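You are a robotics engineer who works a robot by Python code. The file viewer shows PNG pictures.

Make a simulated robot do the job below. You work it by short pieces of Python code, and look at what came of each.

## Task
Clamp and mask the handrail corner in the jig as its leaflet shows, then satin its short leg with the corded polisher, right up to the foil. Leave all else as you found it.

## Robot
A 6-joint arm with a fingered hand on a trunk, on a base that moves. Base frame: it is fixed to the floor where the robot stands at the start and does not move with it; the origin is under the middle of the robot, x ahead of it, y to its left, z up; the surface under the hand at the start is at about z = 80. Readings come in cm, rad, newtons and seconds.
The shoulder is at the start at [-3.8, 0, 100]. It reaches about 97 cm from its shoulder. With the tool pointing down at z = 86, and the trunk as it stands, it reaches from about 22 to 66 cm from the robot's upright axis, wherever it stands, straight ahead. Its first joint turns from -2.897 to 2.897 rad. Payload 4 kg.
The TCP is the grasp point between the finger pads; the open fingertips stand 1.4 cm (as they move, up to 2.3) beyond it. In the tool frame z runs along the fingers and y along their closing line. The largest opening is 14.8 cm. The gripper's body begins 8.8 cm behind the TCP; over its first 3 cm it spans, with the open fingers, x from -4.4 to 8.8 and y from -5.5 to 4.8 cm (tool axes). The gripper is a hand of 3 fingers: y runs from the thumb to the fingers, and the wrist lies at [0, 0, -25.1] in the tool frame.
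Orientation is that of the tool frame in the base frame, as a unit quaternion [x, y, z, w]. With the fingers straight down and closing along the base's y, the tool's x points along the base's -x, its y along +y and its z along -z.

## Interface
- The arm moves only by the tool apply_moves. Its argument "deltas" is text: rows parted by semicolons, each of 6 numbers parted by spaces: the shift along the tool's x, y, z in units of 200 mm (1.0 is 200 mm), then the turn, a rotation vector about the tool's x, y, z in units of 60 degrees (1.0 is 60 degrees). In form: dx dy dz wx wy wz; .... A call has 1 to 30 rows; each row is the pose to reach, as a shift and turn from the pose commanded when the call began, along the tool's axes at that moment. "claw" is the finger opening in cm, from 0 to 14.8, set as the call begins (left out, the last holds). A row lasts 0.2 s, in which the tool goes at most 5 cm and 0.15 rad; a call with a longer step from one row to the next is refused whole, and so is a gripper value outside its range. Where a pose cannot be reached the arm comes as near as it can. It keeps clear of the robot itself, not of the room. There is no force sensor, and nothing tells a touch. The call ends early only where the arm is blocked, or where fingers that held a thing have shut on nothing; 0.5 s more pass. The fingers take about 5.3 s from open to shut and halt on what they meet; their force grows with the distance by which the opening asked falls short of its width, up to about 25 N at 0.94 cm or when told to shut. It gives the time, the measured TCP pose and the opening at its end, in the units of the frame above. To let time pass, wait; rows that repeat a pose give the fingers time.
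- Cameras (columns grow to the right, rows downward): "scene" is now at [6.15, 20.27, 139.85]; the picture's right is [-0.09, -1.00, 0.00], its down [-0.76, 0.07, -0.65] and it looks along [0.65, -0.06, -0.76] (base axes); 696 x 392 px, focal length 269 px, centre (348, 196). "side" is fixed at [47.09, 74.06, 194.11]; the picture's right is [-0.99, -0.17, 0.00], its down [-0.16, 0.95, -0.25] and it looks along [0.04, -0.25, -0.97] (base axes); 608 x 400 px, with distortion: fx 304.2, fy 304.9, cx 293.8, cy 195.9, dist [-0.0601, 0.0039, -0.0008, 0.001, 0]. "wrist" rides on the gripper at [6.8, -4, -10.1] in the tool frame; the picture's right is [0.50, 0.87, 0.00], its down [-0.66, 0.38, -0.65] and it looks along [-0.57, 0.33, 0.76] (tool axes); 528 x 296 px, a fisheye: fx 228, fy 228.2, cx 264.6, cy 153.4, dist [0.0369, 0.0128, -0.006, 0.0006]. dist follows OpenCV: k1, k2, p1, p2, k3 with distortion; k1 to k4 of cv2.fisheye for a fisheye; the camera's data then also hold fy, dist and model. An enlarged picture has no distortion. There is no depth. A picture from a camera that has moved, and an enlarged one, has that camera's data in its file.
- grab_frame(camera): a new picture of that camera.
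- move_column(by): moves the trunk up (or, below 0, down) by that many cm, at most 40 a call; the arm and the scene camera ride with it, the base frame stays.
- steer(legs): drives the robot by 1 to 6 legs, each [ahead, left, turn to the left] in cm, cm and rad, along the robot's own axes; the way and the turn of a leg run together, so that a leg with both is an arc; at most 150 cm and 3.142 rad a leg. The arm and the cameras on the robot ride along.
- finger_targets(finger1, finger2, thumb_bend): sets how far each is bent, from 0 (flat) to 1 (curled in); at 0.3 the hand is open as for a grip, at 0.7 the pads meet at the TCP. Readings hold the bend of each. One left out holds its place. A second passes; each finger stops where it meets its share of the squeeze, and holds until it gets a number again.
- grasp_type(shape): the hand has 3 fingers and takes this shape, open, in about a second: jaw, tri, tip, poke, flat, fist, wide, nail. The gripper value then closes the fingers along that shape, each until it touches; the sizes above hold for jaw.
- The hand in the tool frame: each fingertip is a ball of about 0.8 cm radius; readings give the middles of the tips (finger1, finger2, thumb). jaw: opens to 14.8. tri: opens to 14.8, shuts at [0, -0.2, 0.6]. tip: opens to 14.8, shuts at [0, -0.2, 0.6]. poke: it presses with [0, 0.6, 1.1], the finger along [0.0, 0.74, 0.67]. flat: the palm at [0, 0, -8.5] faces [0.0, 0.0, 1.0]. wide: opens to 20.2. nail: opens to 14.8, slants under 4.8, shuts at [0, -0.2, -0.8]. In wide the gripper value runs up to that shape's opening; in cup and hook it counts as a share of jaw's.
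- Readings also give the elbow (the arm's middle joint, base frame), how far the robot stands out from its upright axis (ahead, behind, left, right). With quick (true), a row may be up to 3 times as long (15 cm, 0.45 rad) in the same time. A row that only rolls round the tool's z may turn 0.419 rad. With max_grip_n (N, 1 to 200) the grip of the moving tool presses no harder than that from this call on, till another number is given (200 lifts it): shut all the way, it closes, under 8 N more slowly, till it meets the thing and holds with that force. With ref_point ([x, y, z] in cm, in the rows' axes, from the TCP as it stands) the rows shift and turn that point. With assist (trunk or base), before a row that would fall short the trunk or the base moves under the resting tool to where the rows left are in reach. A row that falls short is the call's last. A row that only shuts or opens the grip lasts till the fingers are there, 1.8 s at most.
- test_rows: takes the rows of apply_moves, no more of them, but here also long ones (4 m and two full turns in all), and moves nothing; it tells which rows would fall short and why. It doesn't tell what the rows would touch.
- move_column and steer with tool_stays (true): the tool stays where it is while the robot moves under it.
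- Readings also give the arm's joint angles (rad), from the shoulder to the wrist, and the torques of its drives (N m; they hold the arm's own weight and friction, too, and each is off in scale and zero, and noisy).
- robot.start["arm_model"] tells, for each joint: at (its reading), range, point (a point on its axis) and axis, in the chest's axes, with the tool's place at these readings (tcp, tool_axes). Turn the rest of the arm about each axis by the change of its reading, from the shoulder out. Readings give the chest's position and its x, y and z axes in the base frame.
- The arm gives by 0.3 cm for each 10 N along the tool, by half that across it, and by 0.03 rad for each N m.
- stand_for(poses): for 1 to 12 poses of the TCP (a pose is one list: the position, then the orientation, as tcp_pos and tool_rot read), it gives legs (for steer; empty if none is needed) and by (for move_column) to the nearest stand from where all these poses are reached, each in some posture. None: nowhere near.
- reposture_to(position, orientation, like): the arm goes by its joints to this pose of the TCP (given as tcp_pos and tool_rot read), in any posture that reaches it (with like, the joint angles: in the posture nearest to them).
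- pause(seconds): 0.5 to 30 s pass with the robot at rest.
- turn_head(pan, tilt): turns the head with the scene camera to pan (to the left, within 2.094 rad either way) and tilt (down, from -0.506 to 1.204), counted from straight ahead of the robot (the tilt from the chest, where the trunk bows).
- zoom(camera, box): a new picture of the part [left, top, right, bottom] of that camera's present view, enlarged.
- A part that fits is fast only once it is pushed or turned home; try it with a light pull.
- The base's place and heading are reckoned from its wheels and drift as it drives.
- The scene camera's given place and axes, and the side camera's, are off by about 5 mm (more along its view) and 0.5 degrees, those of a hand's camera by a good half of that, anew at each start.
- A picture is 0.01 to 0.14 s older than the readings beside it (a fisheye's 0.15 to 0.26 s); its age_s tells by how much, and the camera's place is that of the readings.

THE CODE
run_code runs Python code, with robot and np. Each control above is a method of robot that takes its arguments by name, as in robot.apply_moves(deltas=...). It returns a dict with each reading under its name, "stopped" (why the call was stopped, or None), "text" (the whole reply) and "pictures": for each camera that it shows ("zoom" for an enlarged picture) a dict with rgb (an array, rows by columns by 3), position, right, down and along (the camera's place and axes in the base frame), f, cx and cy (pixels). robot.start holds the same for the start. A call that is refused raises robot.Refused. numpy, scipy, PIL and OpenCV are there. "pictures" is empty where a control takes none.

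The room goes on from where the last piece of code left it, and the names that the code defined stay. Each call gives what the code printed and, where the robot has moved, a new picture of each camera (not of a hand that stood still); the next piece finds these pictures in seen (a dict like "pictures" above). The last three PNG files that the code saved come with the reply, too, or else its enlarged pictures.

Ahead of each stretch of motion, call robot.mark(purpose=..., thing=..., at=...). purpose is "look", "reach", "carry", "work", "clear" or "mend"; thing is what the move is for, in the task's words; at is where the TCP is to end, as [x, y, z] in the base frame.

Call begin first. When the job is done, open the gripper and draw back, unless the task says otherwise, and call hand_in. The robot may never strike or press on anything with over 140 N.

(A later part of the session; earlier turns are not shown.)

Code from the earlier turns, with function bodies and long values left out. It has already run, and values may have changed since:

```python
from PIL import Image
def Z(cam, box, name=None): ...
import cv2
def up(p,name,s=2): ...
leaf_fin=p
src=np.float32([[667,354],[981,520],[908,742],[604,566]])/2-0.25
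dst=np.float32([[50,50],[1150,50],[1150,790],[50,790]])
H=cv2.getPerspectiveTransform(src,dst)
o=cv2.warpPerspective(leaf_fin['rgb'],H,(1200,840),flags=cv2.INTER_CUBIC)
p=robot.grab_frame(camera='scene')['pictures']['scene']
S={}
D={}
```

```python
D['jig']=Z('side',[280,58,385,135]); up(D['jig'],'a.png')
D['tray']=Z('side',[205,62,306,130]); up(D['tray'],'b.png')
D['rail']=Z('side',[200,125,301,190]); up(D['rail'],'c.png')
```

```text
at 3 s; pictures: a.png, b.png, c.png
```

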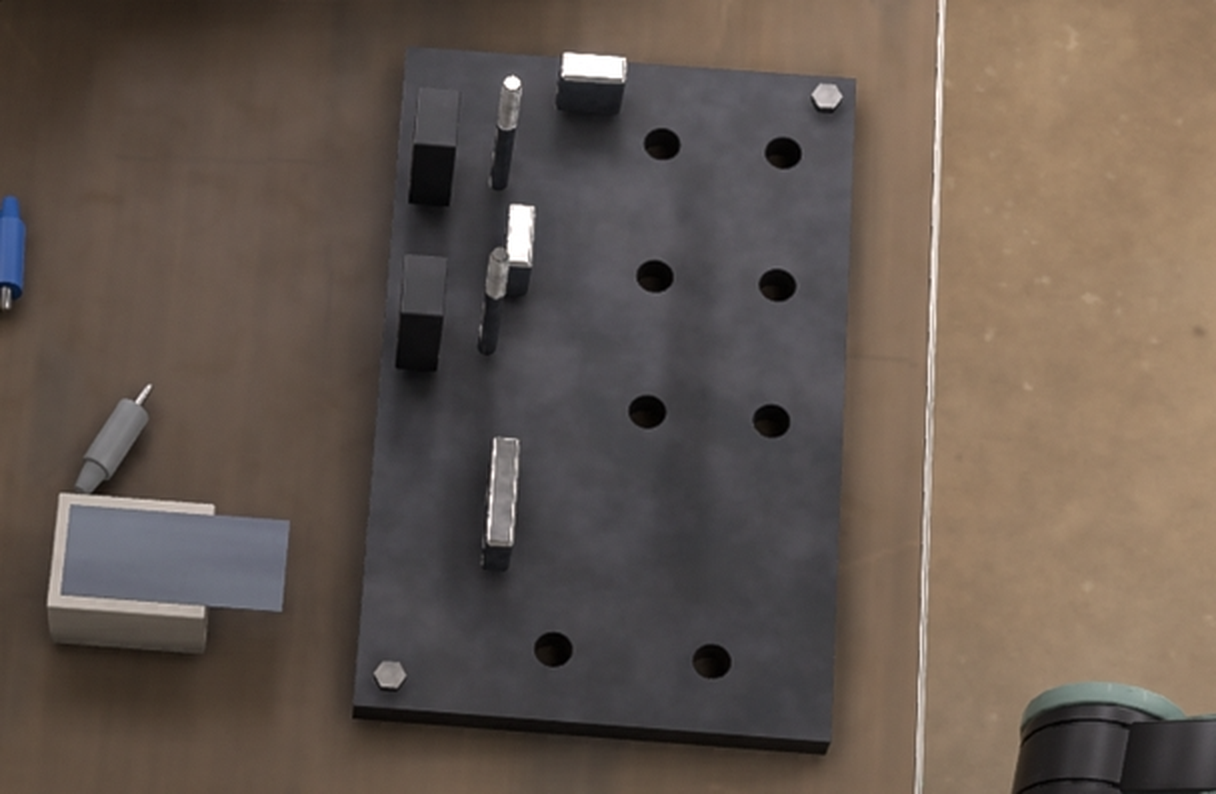

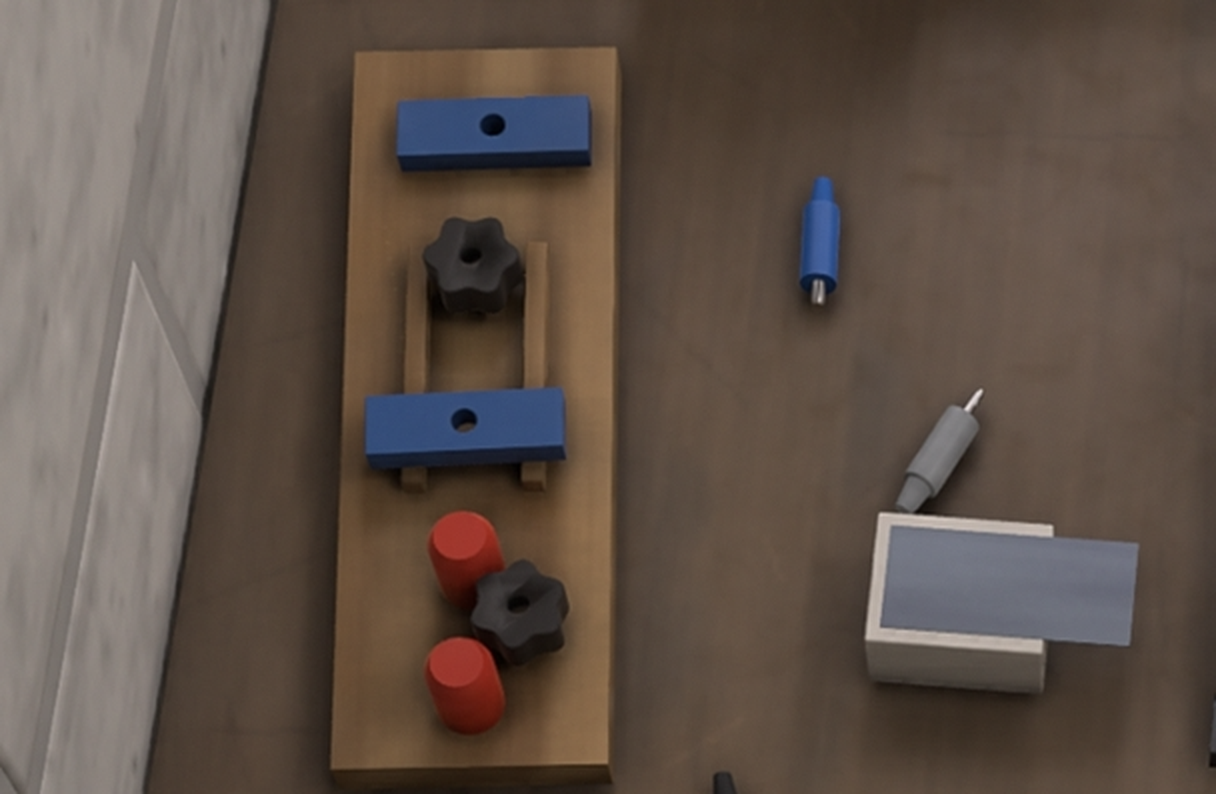

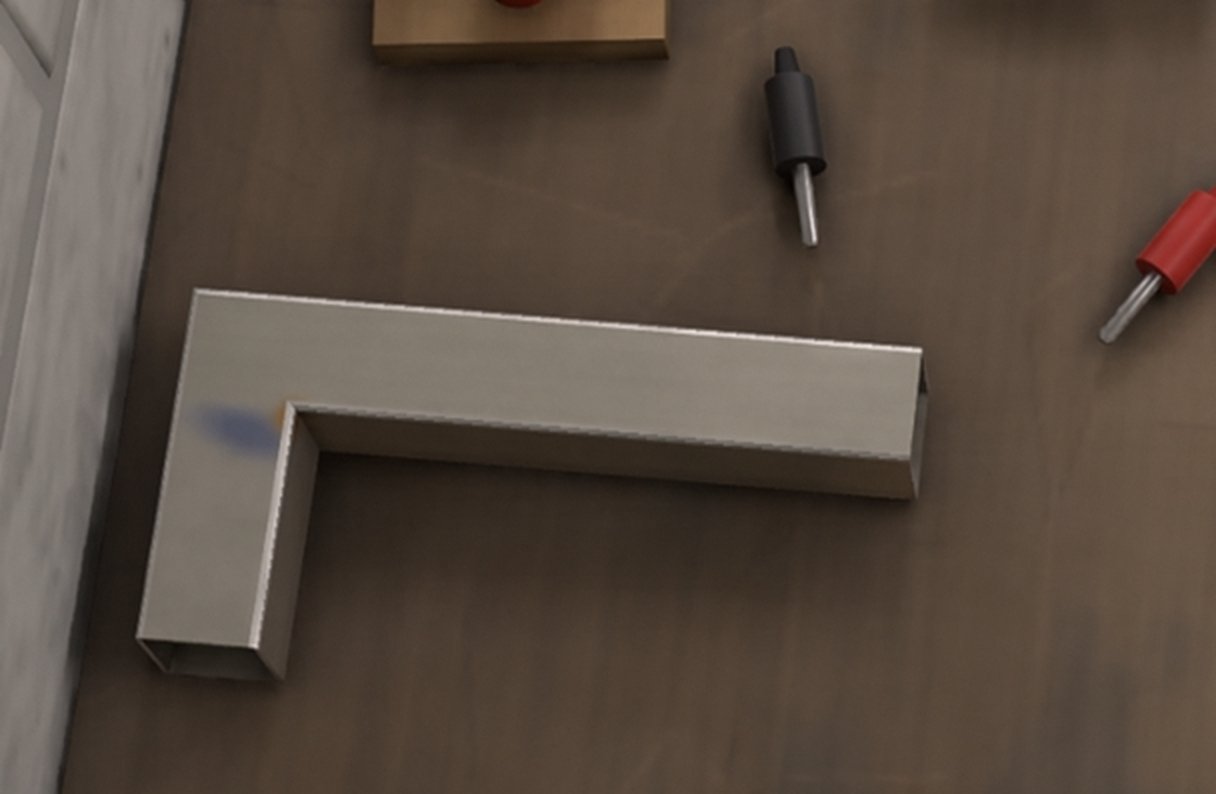

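```python
np.set_printoptions(precision=2,suppress=True,linewidth=160)
def ray(p,u,v,s=2):
    u/=s; v/=s
    d=p['along']+p['right']*(u-p['cx'])/p['f']+p['down']*(v-p['cy'])/p.get('fy',p['f'])
    return np.array(p['position'],float), d/np.linalg.norm(d)
def tri(*rays):
    A=np.zeros((3,3));b=np.zeros(3)
    for o,d in rays:
        M=np.eye(3)-np.outer(d,d);A+=M;b+=M@o
    X=np.linalg.solve(A,b)
    e=[np.linalg.norm(np.cross(X-o,d)) for o,d in rays]
    return X,np.array(e)
def onz(p,u,v,z,s=2):
    o,d=ray(p,u,v,s); return o+d*(z-o[2])/d[2]
J={'h_L1':((320,411),(553,649)),'h_L2':((385.5,571.5),(712,661)),'h_a1':((666,392),(647,411)),'h_a2':((735,518),(771,420.5)),
'h_b1':((837,339),(654.5,276)),'h_b2':((912.5,459.5),(777,285)),'h_c1':((1002,287.5),(661.5,144)),'h_c2':((1083.5,403),(783,152.5)),
'cFL':((164,263),(353,706)),'cNL':((342,743),(831,741)),'cNR':((1237,441),(857,79)),'cFR':((939,44),(406,47)),
'stud1':((664,106),(499,256)),'stud2':((875,46),(512,82)),'boltFL':((208,272),(390,674)),'boltNR':((1185,413),(827,95))}
for k,(a,b) in J.items():
    print(k,*tri(ray(S['jig'],*a),ray(D['jig'],*b)))
T={'pin1':((282,401),(456,662)),'pin2':((454,351),(459,536)),'knob1':((409,441),(518,601)),'knob2':((849,261),(470,254)),'bar1':((632,330),(463,420)),'bar2':((1046,244),(492,124)),
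'tFL':((160,413),(331,769)),'tNL':((272,622),(609,765)),'tNR':((1239,316),(616,47)),'tFR':((1080,144),(355,52))}
for k,(a,b) in T.items():
    print(k,*tri(ray(S['tray'],*a),ray(D['tray'],*b)))
print({k:v for k,v in D['jig'].items() if k!='rgb'})
W={}
W['jig0']=Z('wrist',[215,0,440,190]); up(W['jig0'],'a.png'); print({k:v for k,v in W['jig0'].items() if k!='rgb'})
W['pol0']=Z('wrist',[90,50,240,260]); up(W['pol0'],'b.png')
W['tray0']=Z('wrist',[195,190,375,290]); up(W['tray0'],'c.png')
print({k:v for k,v in seen['wrist'].items() if k!='rgb'})
```

```text
h_L1 [43.87 10.63 80.5 ] [0.04 0.04]
h_L2 [37.39 10.06 80.54] [0.06 0.06]
h_a1 [41.58 -0.93 80.66] [0.09 0.09]
h_a2 [36.41 -1.43 80.61] [0.11 0.11]
h_b1 [42.15 -7.39 80.73] [0.11 0.11]
h_b2 [36.97 -7.88 80.71] [0.14 0.14]
h_c1 [ 42.72 -13.87  80.8 ] [0.14 0.14]
h_c2 [ 37.54 -14.33  80.84] [0.16 0.16]
cFL [51.54 14.54 80.34] [0.01 0.01]
cNL [32.14 12.8  80.5 ] [0.05 0.05]
cNR [ 34.85 -18.5   80.93] [0.19 0.19]
cFR [ 54.29 -16.81  80.75] [0.1 0.1]
stud1 [48.69 -2.63 87.12] [0.09 0.09]
stud2 [ 49.36 -10.61  87.33] [0.09 0.09]
boltFL [50.27 13.16 80.96] [0.02 0.02]
boltNR [ 36.07 -17.13  81.34] [0.18 0.18]
pin1 [78.27 17.44 83.65] [0.08 0.08]
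pin2 [79.24 12.53 83.67] [0.07 0.07]
knob1 [76.85 14.25 82.75] [0.1 0.1]
knob2 [81.56  0.63 82.89] [0.05 0.05]
bar1 [80.42  7.28 82.55] [0.09 0.09]
bar2 [82.22 -5.58 81.94] [0.08 0.08]
tFL [82.68 20.81 80.49] [0.12 0.12]
tNL [72.85 18.89 80.56] [0.03 0.03]
tNR [ 78.59 -10.44  81.02] [0.02 0.02]
tFR [88.38 -8.54 80.87] [0.11 0.11]
{'position': array([ 47.09,  74.06, 194.11]), 'right': array([-0.99, -0.17,  0.  ]), 'down': array([-0.16,  0.95, -0.25]), 'along': array([ 0.04, -0.25, -0.97]), 'f': 1529.1, 'cx': 106.2, 'cy': 702.8, 'age_s': 0.064}
{'position': array([ 36.63, -20.59, 106.35]), 'right': array([-0.5 ,  0.87,  0.  ]), 'down': array([0.66, 0.38, 0.65]), 'along': array([ 0.57,  0.33, -0.76]), 'f': 382.9, 'cx': 97.7, 'cy': 414.1, 'age_s': 0.208}
{'position': array([ 36.63, -20.59, 106.35]), 'right': array([-0.5 ,  0.87,  0.  ]), 'down': array([0.66, 0.38, 0.65]), 'along': array([ 0.57,  0.33, -0.76]), 'f': 228.0, 'cx': 264.6, 'cy': 153.4, 'fy': 228.2, 'dist': array([ 0.04,  0.01, -0.01,  0.  ]), 'model': 'fisheye', 'age_s': 0.208}
at 3 s; pictures: a.png, b.png, c.png
```

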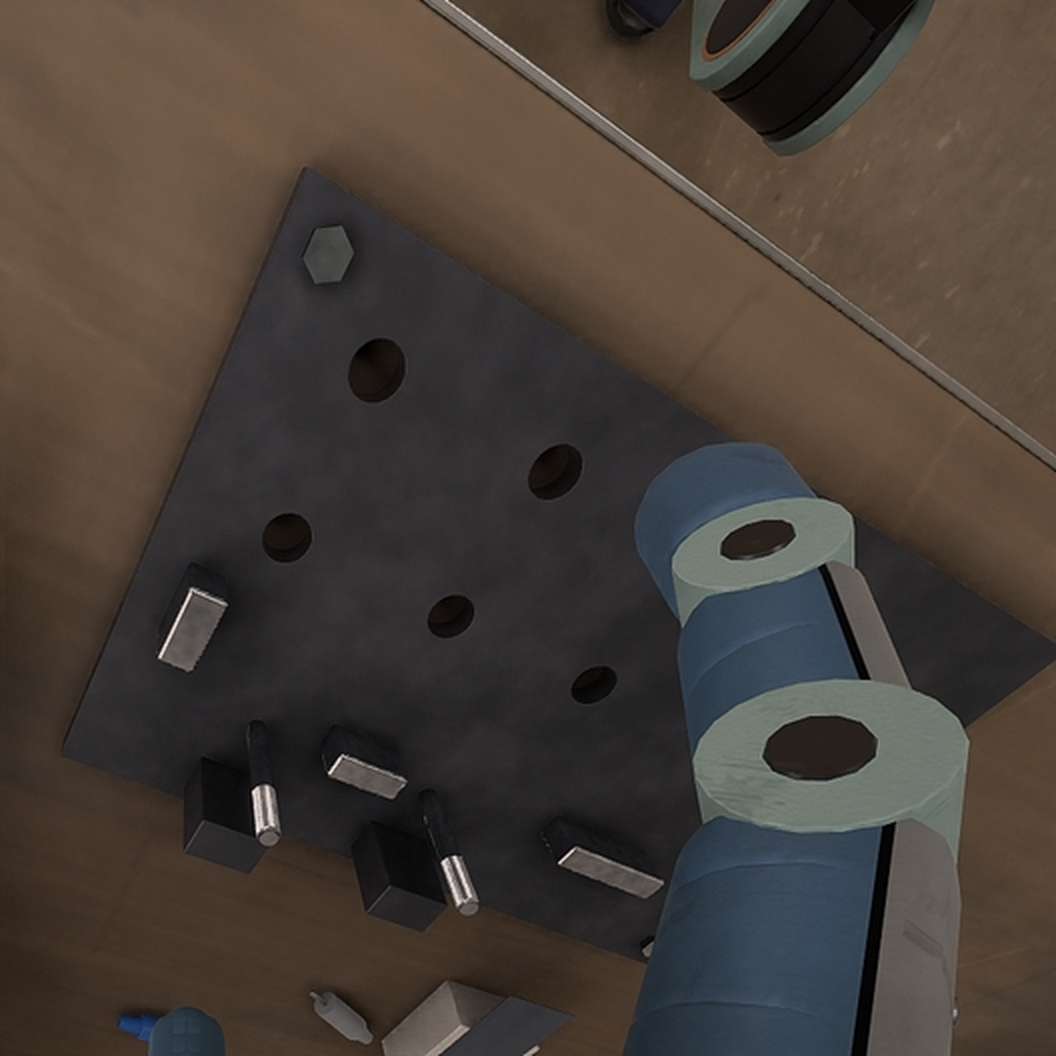

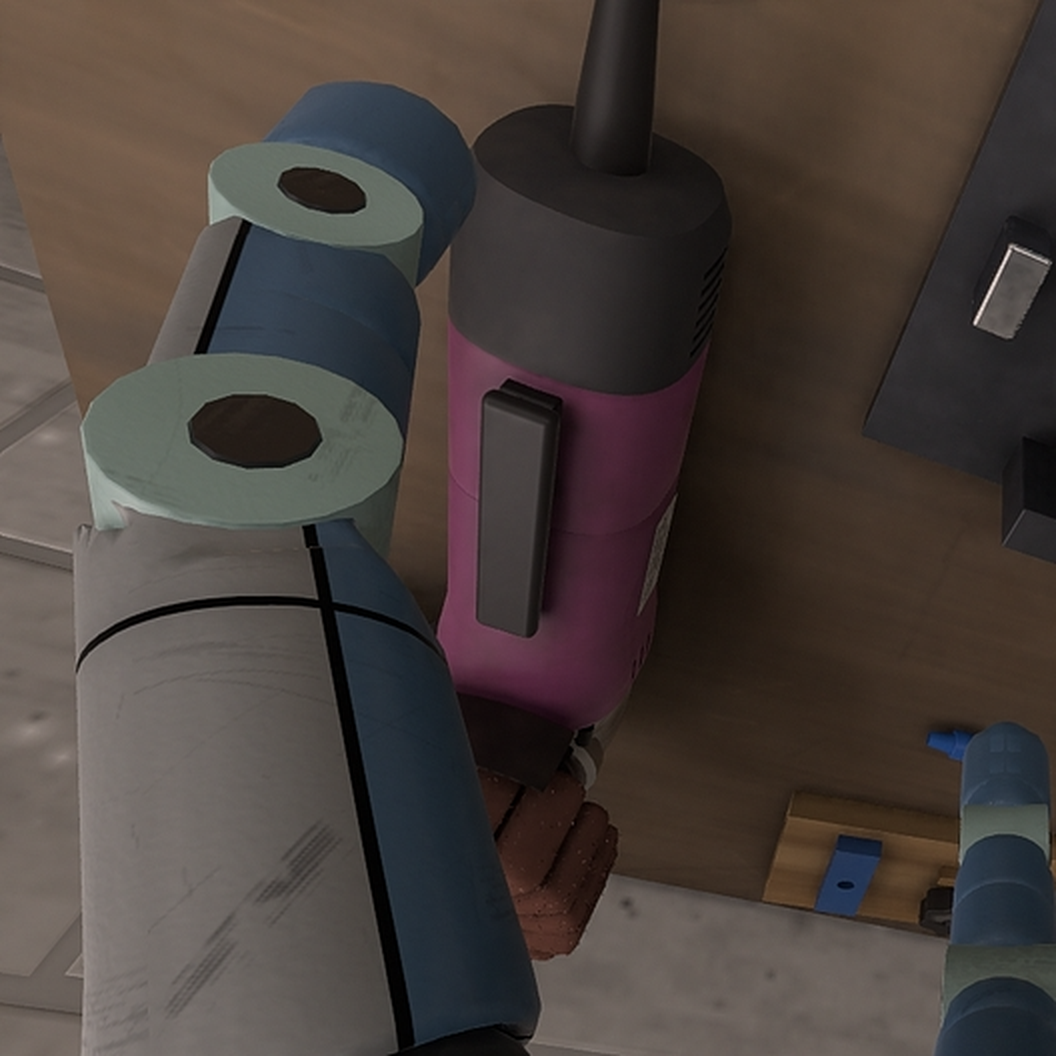

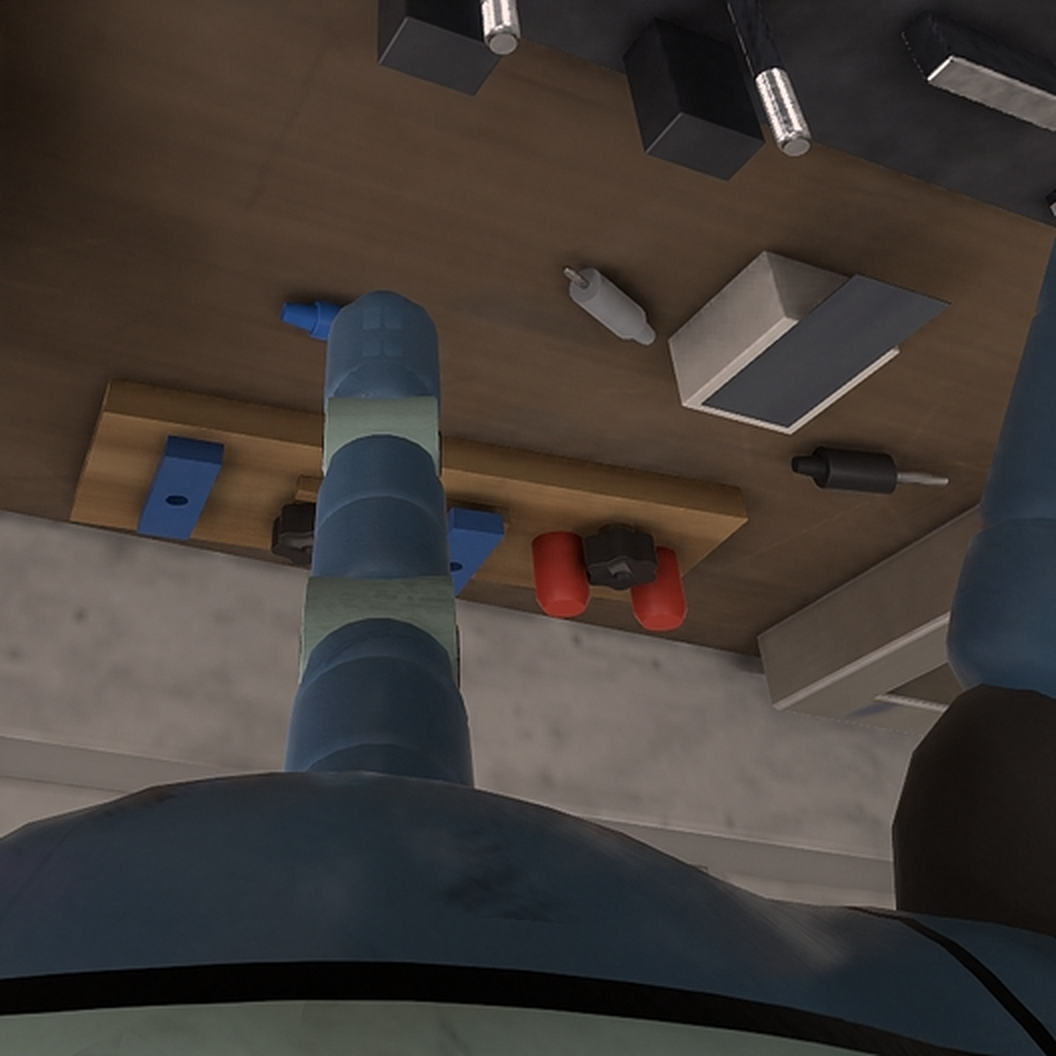

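```python
p=Z('side',[350,0,608,220]); up(p,'a.png')
p=Z('scene',[330,200,696,392]); up(p,'b.png')
p=Z('scene',[470,60,696,300]); up(p,'c.png')
q=[0,1,0,0]
poses=[[78.3,17.4,83]+q,[82.2,-5.6,82]+q,[37.4,10,84]+q,[42.1,-7.4,84]+q,[49.3,-10.6,90]+q,[82.2,-5.6,90]+q,[37.4,10,92]+q]
print(robot.stand_for(poses=poses)['text'])
print(robot.stand_for(poses=poses[:2])['text'])
print([m for m in dir(robot) if not m.startswith('_')])
```

```text
legs: [[22.5, 0.0, 0.0]]
by: -10.0
legs: [[30.0, 0.0, 0.0]]
by: -10.0
['Refused', 'start']
at 3 s; pictures: scene, wrist, side, a.png, b.png, c.png
```

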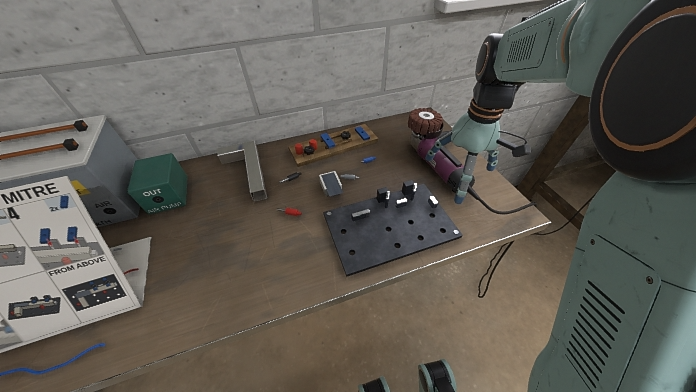

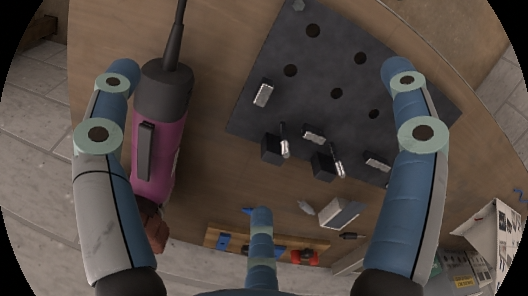

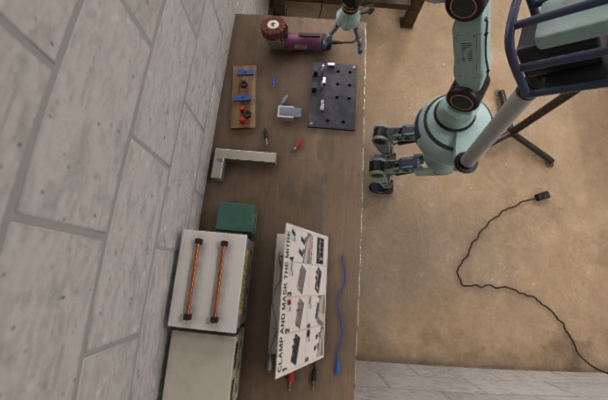

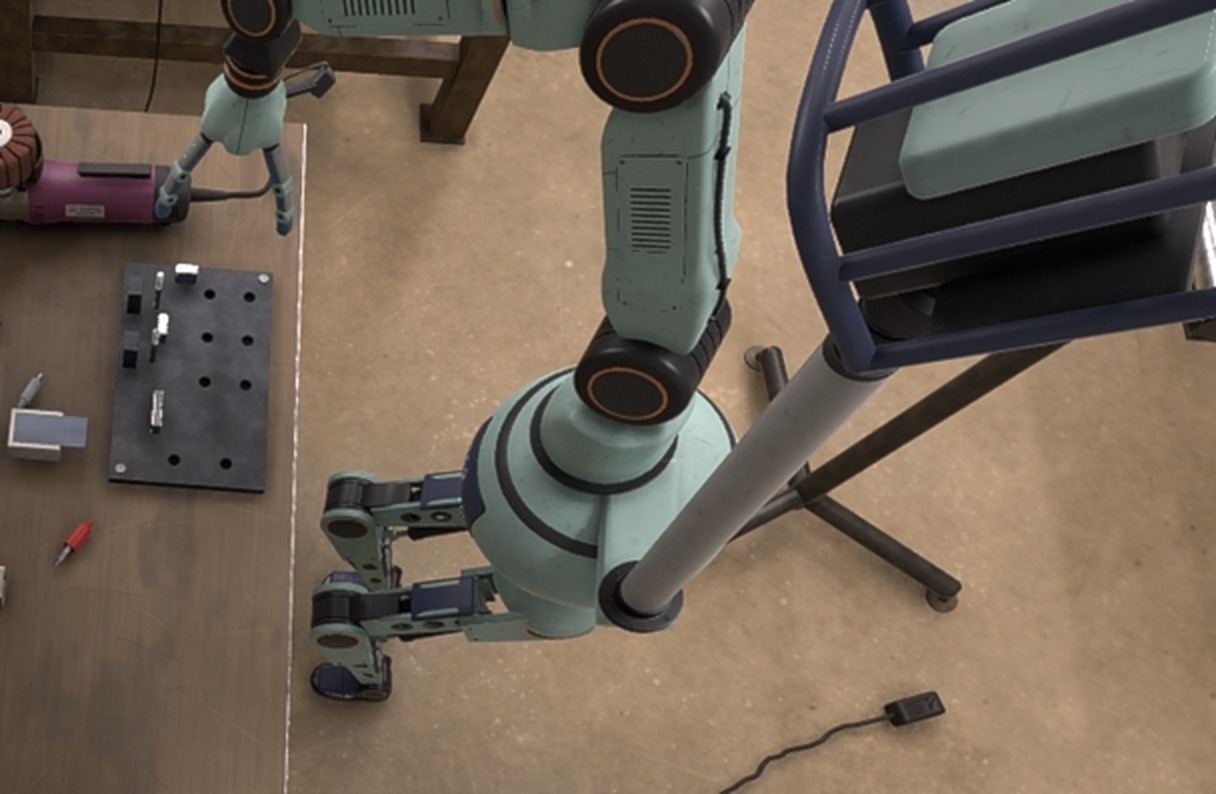

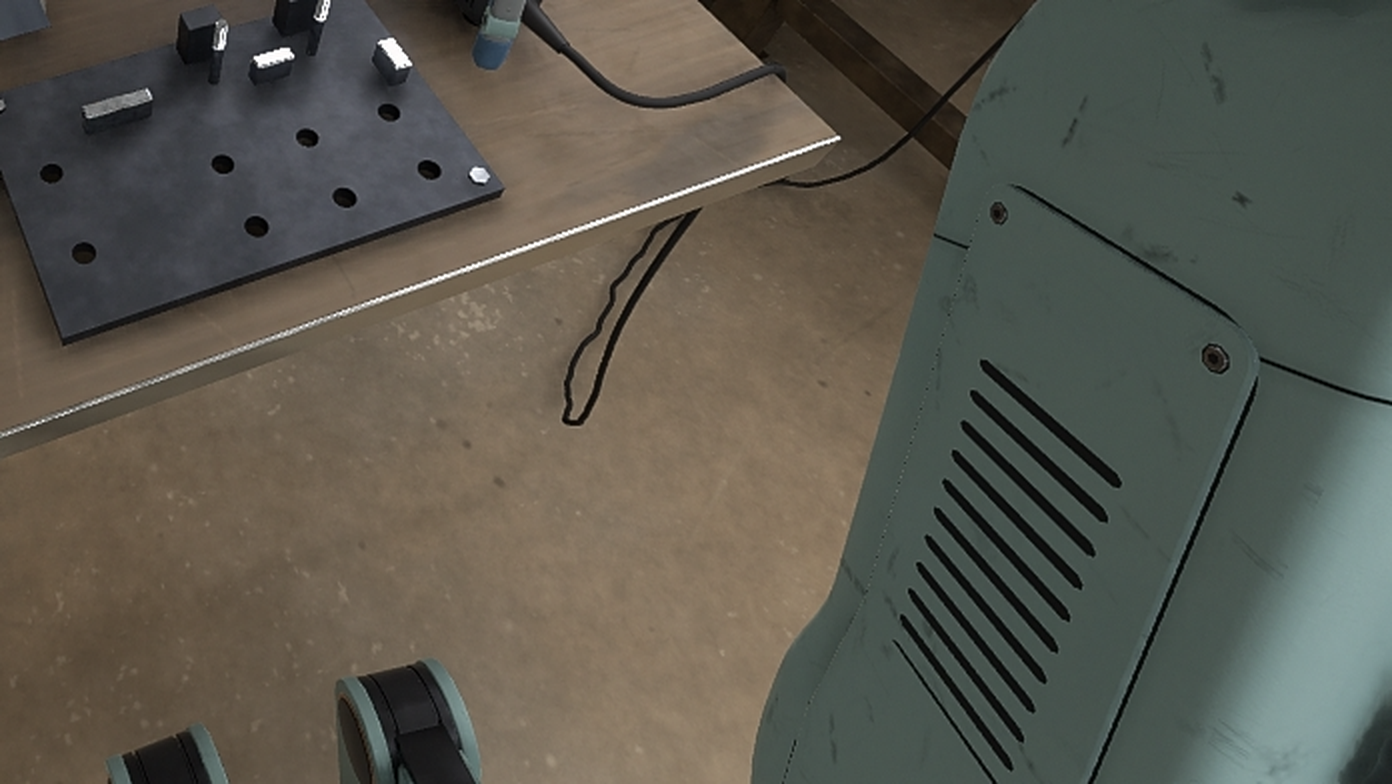

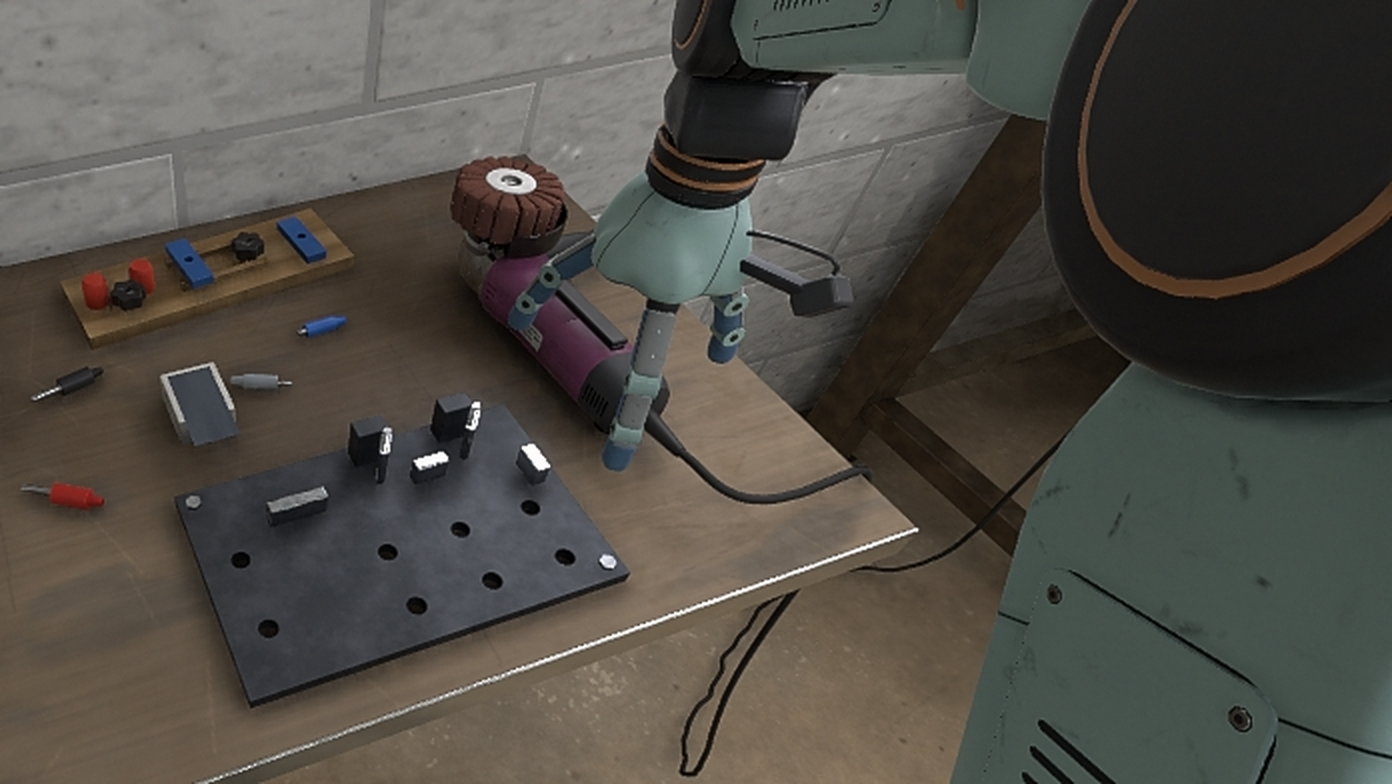

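```python
from scipy.spatial.transform import Rotation as Rot, Slerp
from scipy.optimize import least_squares
AM=robot.start['arm_model']
A_at=np.array(AM['at']);A_pt=np.array(AM['point']);A_ax=np.array(AM['axis']);A_rg=np.array(AM['range'])
print([k for k in robot.start.keys()])
def fk(q,cp,cR,pts=False):
    R=np.eye(3);t=np.zeros(3);P=[]
    for i in range(7):
        P.append(cp+cR@(R@A_pt[i]+t))
        if i==2: continue
        Ri=Rot.from_rotvec(A_ax[i]/np.linalg.norm(A_ax[i])*(q[i]-A_at[i])).as_matrix()
        t=t+R@(A_pt[i]-Ri@A_pt[i]);R=R@Ri
    p=cp+cR@(R@np.array(AM['tcp'])+t);Rt=cR@R@np.array(AM['tool_axes']).T
    return (p,Rt,np.array(P)) if pts else (p,Rt)
IDX=[0,1,3,4,5,6]
def ik(p,R,q0,cp,cR,free7=False):
    lo=A_rg[IDX,0].copy();hi=A_rg[IDX,1].copy()
    if free7: lo[-1]=-10;hi[-1]=10
    def f(x):
        q=np.zeros(7);q[IDX]=x;pp,RR=fk(q,cp,cR)
        return np.r_[pp-p,30*Rot.from_matrix(RR@R.T).as_rotvec()]
    s=least_squares(f,np.clip(np.array(q0)[IDX],lo+1e-4,hi-1e-4),bounds=(lo,hi))
    q=np.zeros(7);q[IDX]=s.x
    return q,np.linalg.norm(s.fun)
R0=Rot.from_quat([0,1,0,0]).as_matrix()
def Rdown(yaw): return Rot.from_euler('z',yaw,degrees=True).as_matrix()@R0
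pp=Z('side',[350,0,608,220]); ps=Z('scene',[330,200,696,392])
print('body front',onz(pp,463,470,72),onz(pp,463,470,80))
print('knee',tri(ray(pp,335,480),ray(ps,410,665)))
print('edge',onz(pp,300,300,79.7),onz(pp,293,520,79.7),onz(pp,306,125,79.7))
print('wall',onz(D['tray'],270,30,79.7),onz(D['tray'],148,780,79.5),onz(D['rail'],64,780,79.3))
Rl={'outer':((775,43),(195,290)),'inner':((651,147),(290,404)),'shortOut':((333,132),(137,637)),'shortIn':((335,218),(257,648)),'longIn':((724,664),(910,459)),'longOut':((885,623),(922,349)),'longInBot':((767,768),(915,499)),'shortInBot':((388,322),(284,679))}
for k,(a,b) in Rl.items(): print(k,*tri(ray(S['rail'],*a),ray(D['rail'],*b)))
F={'fFL':((552,247),(881,627)),'fFR':((709,208),(890,526)),'fNR':((821,456),(1139,543)),'fNL':((656,499),(1130,645)),'bNLbot':((608,495),(1043,692))}
for k,(a,b) in F.items(): print(k,*tri(ray(S['foil'],*a),ray(D['tray'],*b)))
print('wheel',tri(ray(S['pol'],392,97),ray(D['pol'],186,294)))
print('sleeve',tri(ray(S['pol'],714,617),ray(D['pol'],887,482)))
```

```text
['stopped', 'text', 'time_s', 'tcp_pos', 'tool_rot', 'gripper_width', 'shape', 'bend', 'fingertips', 'joint angles', 'joint torques', 'elbow', 'trunk travel left (down, up)', 'robot x, y, heading', 'stands out', 'chest position', 'chest axes', 'head pan, tilt', 'pictures', 'arm_model']
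body front [ 5.15  0.89 72.  ] [ 7.9   5.68 80.  ]
knee (array([ 14.9 , -13.55,  38.3 ]), array([0.16, 0.16]))
edge [ 30.74 -15.63  79.7 ] [28.09 15.95 79.7 ] [ 33.05 -43.82  79.7 ]
wall [92.31 -9.93 79.7 ] [89.53 21.79 79.5 ] [87.23 47.78 79.3 ]
outer [85.81 31.54 82.63] [0.15 0.15]
inner [81.75 34.97 82.74] [0.15 0.15]
shortOut [84.82 43.61 82.6 ] [0.16 0.16]
shortIn [80.9  43.32 82.65] [0.15 0.15]
longIn [61.39 33.35 82.9 ] [0.05 0.05]
longOut [61.7  29.56 83.  ] [0.06 0.06]
longInBot [61.44 33.34 79.  ] [0.09 0.09]
shortInBot [80.9  43.2  78.86] [0.19 0.19]
fFL [63.92 12.73 82.32] [0.02 0.02]
fFR [64.36  8.61 82.26] [0. 0.]
fNR [55.33  7.85 82.43] [0. 0.]
fNL [54.98 11.92 82.41] [0.01 0.01]
bNLbot [58.03 12.66 79.34] [0. 0.]
wheel (array([ 72.76, -23.67,  91.68]), array([0., 0.]))
sleeve (array([ 42.57, -26.08,  84.59]), array([0.17, 0.17]))
at 3 s; pictures: 033_zoom.png, 034_zoom.png
```

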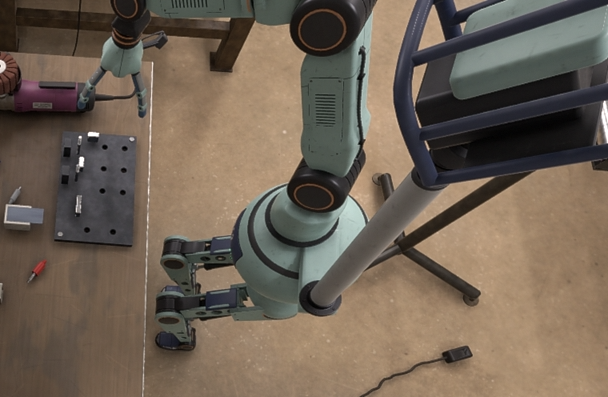

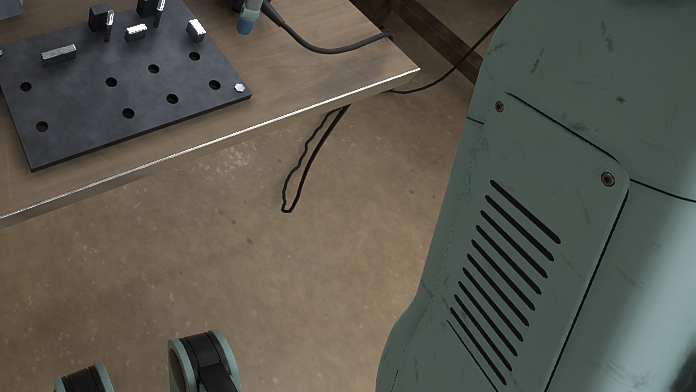

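```python
cR0=np.array(robot.start['chest axes']).T; cp0=np.array(robot.start['chest position']); q00=np.array(robot.start['joint angles'])
print(fk(q00,cp0,cR0))
keys={'pin1':(78.3,17.4,84),'pin1up':(78.3,17.4,92),'bar2':(82.2,-5.6,82.5),'bar2up':(82.2,-5.6,90),'knob2up':(81.6,.6,90),'L2':(37.4,10,84),'L2up':(37.4,10,92),'b1':(42.1,-7.4,84),'rail':(73,32,82),'railjig':(45.3,-1,83)}
for bx,by in [(15,0),(16,0),(17,0),(18,0),(17,-3)]:
    print(bx,by)
    for k,p in keys.items():
        q,e=ik(np.array(p),Rdown(0),q00,cp0+[bx,by,0],cR0,True); print('  ',k,q,round(e,2))
```

```text
(array([ 43.54, -16.79,  95.98]), array([[-1., -0., -0.],
       [-0.,  1., -0.],
       [ 0., -0., -1.]]))
15 0
   pin1 [-0.27  0.89  0.    0.74 -0.05  1.32 -1.3 ] 0.0
   pin1up [-0.27  0.87  0.    0.55 -0.05  1.53 -1.3 ] 0.0
   bar2 [ 0.08  1.02  0.    0.51  0.02  1.41 -1.65] 0.0
   bar2up [ 0.08  1.06  0.    0.21  0.02  1.67 -1.65] 0.28
   knob2up [-0.01  0.95  0.    0.43 -0.    1.56 -1.56] 0.0
   L2 [-0.4  -0.09  0.    2.52 -0.15  0.54 -1.05] 0.0
   L2up [-0.42 -0.29  0.    2.41 -0.11  0.84 -1.08] 0.0
   b1 [ 0.25 -0.02  0.    2.41  0.09  0.57 -1.9 ] 0.0
   rail [-0.5   0.94  0.    0.73 -0.1   1.29 -1.06] 0.0
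   railjig [ 0.03  0.04  0.    2.35  0.01  0.56 -1.61] 0.0
16 0
   pin1 [-0.27  0.85  0.    0.83 -0.05  1.27 -1.29] 0.0
   pin1up [-0.28  0.81  0.    0.68 -0.05  1.46 -1.29] 0.0
   bar2 [ 0.08  0.95  0.    0.66  0.02  1.34 -1.66] 0.0
   bar2up [ 0.08  0.93  0.    0.47  0.02  1.54 -1.65] 0.0
   knob2up [-0.01  0.87  0.    0.61 -0.    1.47 -1.56] 0.0
   L2 [-0.41 -0.11  0.    2.54 -0.16  0.53 -1.03] 0.0
   L2up [-0.44 -0.31  0.    2.44 -0.11  0.84 -1.06] 0.0
   b1 [ 0.26 -0.04  0.    2.44  0.1   0.56 -1.91] 0.0
   rail [-0.5   0.9   0.    0.82 -0.1   1.25 -1.04] 0.0
   railjig [ 0.03  0.02  0.    2.38  0.01  0.55 -1.61] 0.0
17 0
   pin1 [-0.27  0.81  0.    0.91 -0.06  1.23 -1.28] 0.0
   pin1up [-0.28  0.76  0.    0.78 -0.06  1.41 -1.29] 0.0
   bar2 [ 0.08  0.89  0.    0.77  0.02  1.28 -1.66] 0.0
   bar2up [ 0.09  0.86  0.    0.63  0.02  1.46 -1.66] 0.0
   knob2up [-0.01  0.81  0.    0.73 -0.    1.41 -1.56] 0.0
   L2 [-0.43 -0.13  0.    2.57 -0.16  0.53 -1.01] 0.13
   L2up [-0.46 -0.33  0.    2.46 -0.12  0.84 -1.04] 0.0
   b1 [ 0.27 -0.06  0.    2.47  0.1   0.55 -1.92] 0.0
   rail [-0.51  0.86  0.    0.9  -0.1   1.21 -1.03] 0.0
   railjig [ 0.03  0.    0.    2.41  0.01  0.53 -1.61] 0.0
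18 0
   pin1 [-0.28  0.77  0.    0.99 -0.06  1.19 -1.28] 0.0
   pin1up [-0.29  0.71  0.    0.87 -0.06  1.37 -1.28] 0.0
   bar2 [ 0.08  0.85  0.    0.86  0.02  1.23 -1.66] 0.0
   bar2up [ 0.09  0.8   0.    0.74  0.02  1.4  -1.66] 0.0
   knob2up [-0.01  0.76  0.    0.82 -0.    1.36 -1.56] 0.0
   L2 [-0.45 -0.13  0.    2.57 -0.16  0.55 -0.99] 0.81
   L2up [-0.48 -0.36  0.    2.49 -0.12  0.84 -1.02] 0.0
   b1 [ 0.28 -0.08  0.    2.49  0.11  0.54 -1.94] 0.0
   rail [-0.52  0.83  0.    0.97 -0.11  1.18 -1.02] 0.0
   railjig [ 0.03 -0.02  0.    2.44  0.01  0.52 -1.61] 0.0
17 -3
   pin1 [-0.32  0.84  0.    0.84 -0.06  1.27 -1.24] 0.0
   pin1up [-0.33  0.8   0.    0.69 -0.06  1.46 -1.24] 0.0
   bar2 [ 0.04  0.89  0.    0.79  0.01  1.27 -1.61] 0.0
   bar2up [ 0.04  0.84  0.    0.65  0.01  1.45 -1.61] 0.0
   knob2up [-0.06  0.81  0.    0.72 -0.01  1.42 -1.51] 0.0
   L2 [-0.54 -0.09  0.    2.53 -0.2   0.54 -0.87] 0.0
   L2up [-0.57 -0.29  0.    2.43 -0.14  0.84 -0.91] 0.0
   b1 [ 0.16 -0.08  0.    2.48  0.06  0.54 -1.78] 0.0
   rail [-0.55  0.93  0.    0.77 -0.11  1.28 -1.  ] 0.0
   railjig [-0.07  0.    0.    2.4  -0.03  0.54 -1.48] 0.0
at 3 s; pictures: none, as the robot has not moved
```

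```python
LOG=[]
ST={'r':robot.start}
def upd(r):
    ST['r']=r; LOG.append({k:v for k,v in r.items() if k!='pictures'}); return r
def pose(r=None):
    r=r or ST['r']; return np.array(r['tcp_pos'],float), Rot.from_quat(r['tool_rot']).as_matrix()
def Z(cam, box):
    r = robot.zoom(camera=cam, box=[int(round(b)) for b in box]); p = r['pictures']['zoom']; p['cam']=cam
    rr=r if 'tcp_pos' in r else ST['r']
    p['tcp']=pose(rr); p['rd']={k:v for k,v in rr.items() if k not in('pictures','text')}
    return p
for d,c in ((S,'scene'),(D,'side'),(W,'wrist')):
    for p in d.values(): p['cam']=c; p['tcp']=pose(robot.start)
def show(r=None):
    r=r or ST['r']
    p,R=pose(r)
    print('t',r['time_s'],'tcp',p,'yaw %.2f'%(np.degrees(np.arctan2(R[1,1],R[0,1]))-90),'zax',np.round(R[:,2],4).tolist(),'w',r['gripper_width'],'stopped',r['stopped'])
    print('  q',r['joint angles'],'tau',r['joint torques'],'\n  bend',r['bend'],'tips',r['fingertips'],'chest',r['chest position'])
robot.mark(purpose="reach", thing="red pin", at=[59.9,-19.7,96.1])
r=upd(robot.steer(legs=[[16.3,-3,0]])); print(r['text'])
```

```text
time_s: 5.0
tcp_pos: [59.76, -19.59, 96.08]
tool_rot: [0.0, 1.0, 0.0, 0.0]
gripper_width: 14.81
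shape: jaw
bend: [0.3, 0.3, 0.3]
fingertips: [[7.15, 4.12, 0.61], [-7.01, 4.13, 0.56], [-0.01, -8.22, 0.64]]
joint angles: [0.377, 0.201, 0.0, 1.651, 0.08, 1.108, -1.977]
joint torques: [2.13, -16.66, -0.43, -7.07, 0.01, 0.01, 0.14]
elbow: [29.61, -6.8, 133.39]
trunk travel left (down, up): [-14.9, 16.7]
robot x, y, heading: [16.17, -2.96, -0.005]
stands out: [51.8, 31.6, 35.1, 26.0]
chest position: [9.49, -2.89, 100.6]
chest axes: [[0.9805, 0.0008, -0.1965], [-0.0009, 1.0, 0.0], [0.1965, 0.0002, 0.9805]]
head pan, tilt: [-0.248, 0.86]
at 5 s; pictures: scene, wrist, side
```

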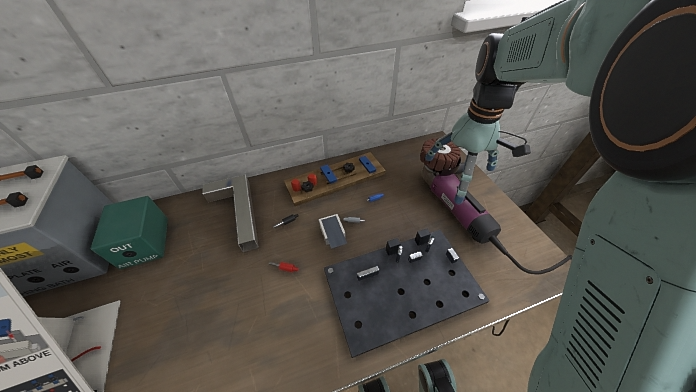

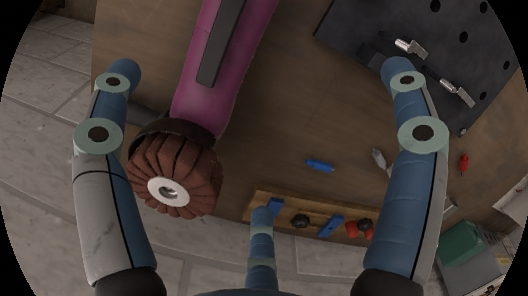

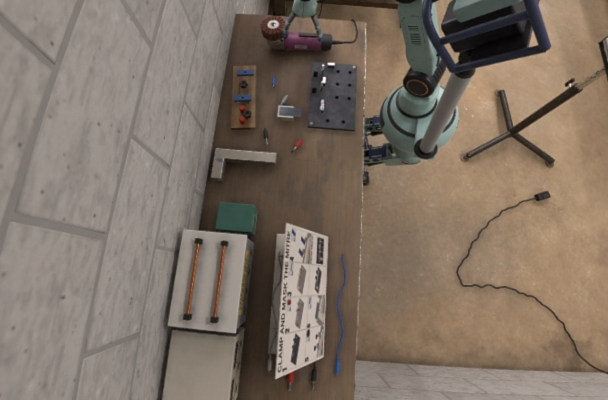

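```python
S['jig1']=Z('scene',[315,222,500,360]); up(S['jig1'],'a.png')
S['tray1']=Z('scene',[277,145,393,210]); up(S['tray1'],'b.png')
W['pol1']=Z('wrist',[100,0,290,230]); up(W['pol1'],'c.png')
print(S['jig1']['rd'].keys())
```

```text
dict_keys(['stopped', 'time_s', 'tcp_pos', 'tool_rot', 'gripper_width', 'shape', 'bend', 'fingertips', 'joint angles', 'joint torques', 'elbow', 'trunk travel left (down, up)', 'robot x, y, heading', 'stands out', 'chest position', 'chest axes', 'head pan, tilt'])
at 5 s; pictures: a.png, b.png, c.png
```

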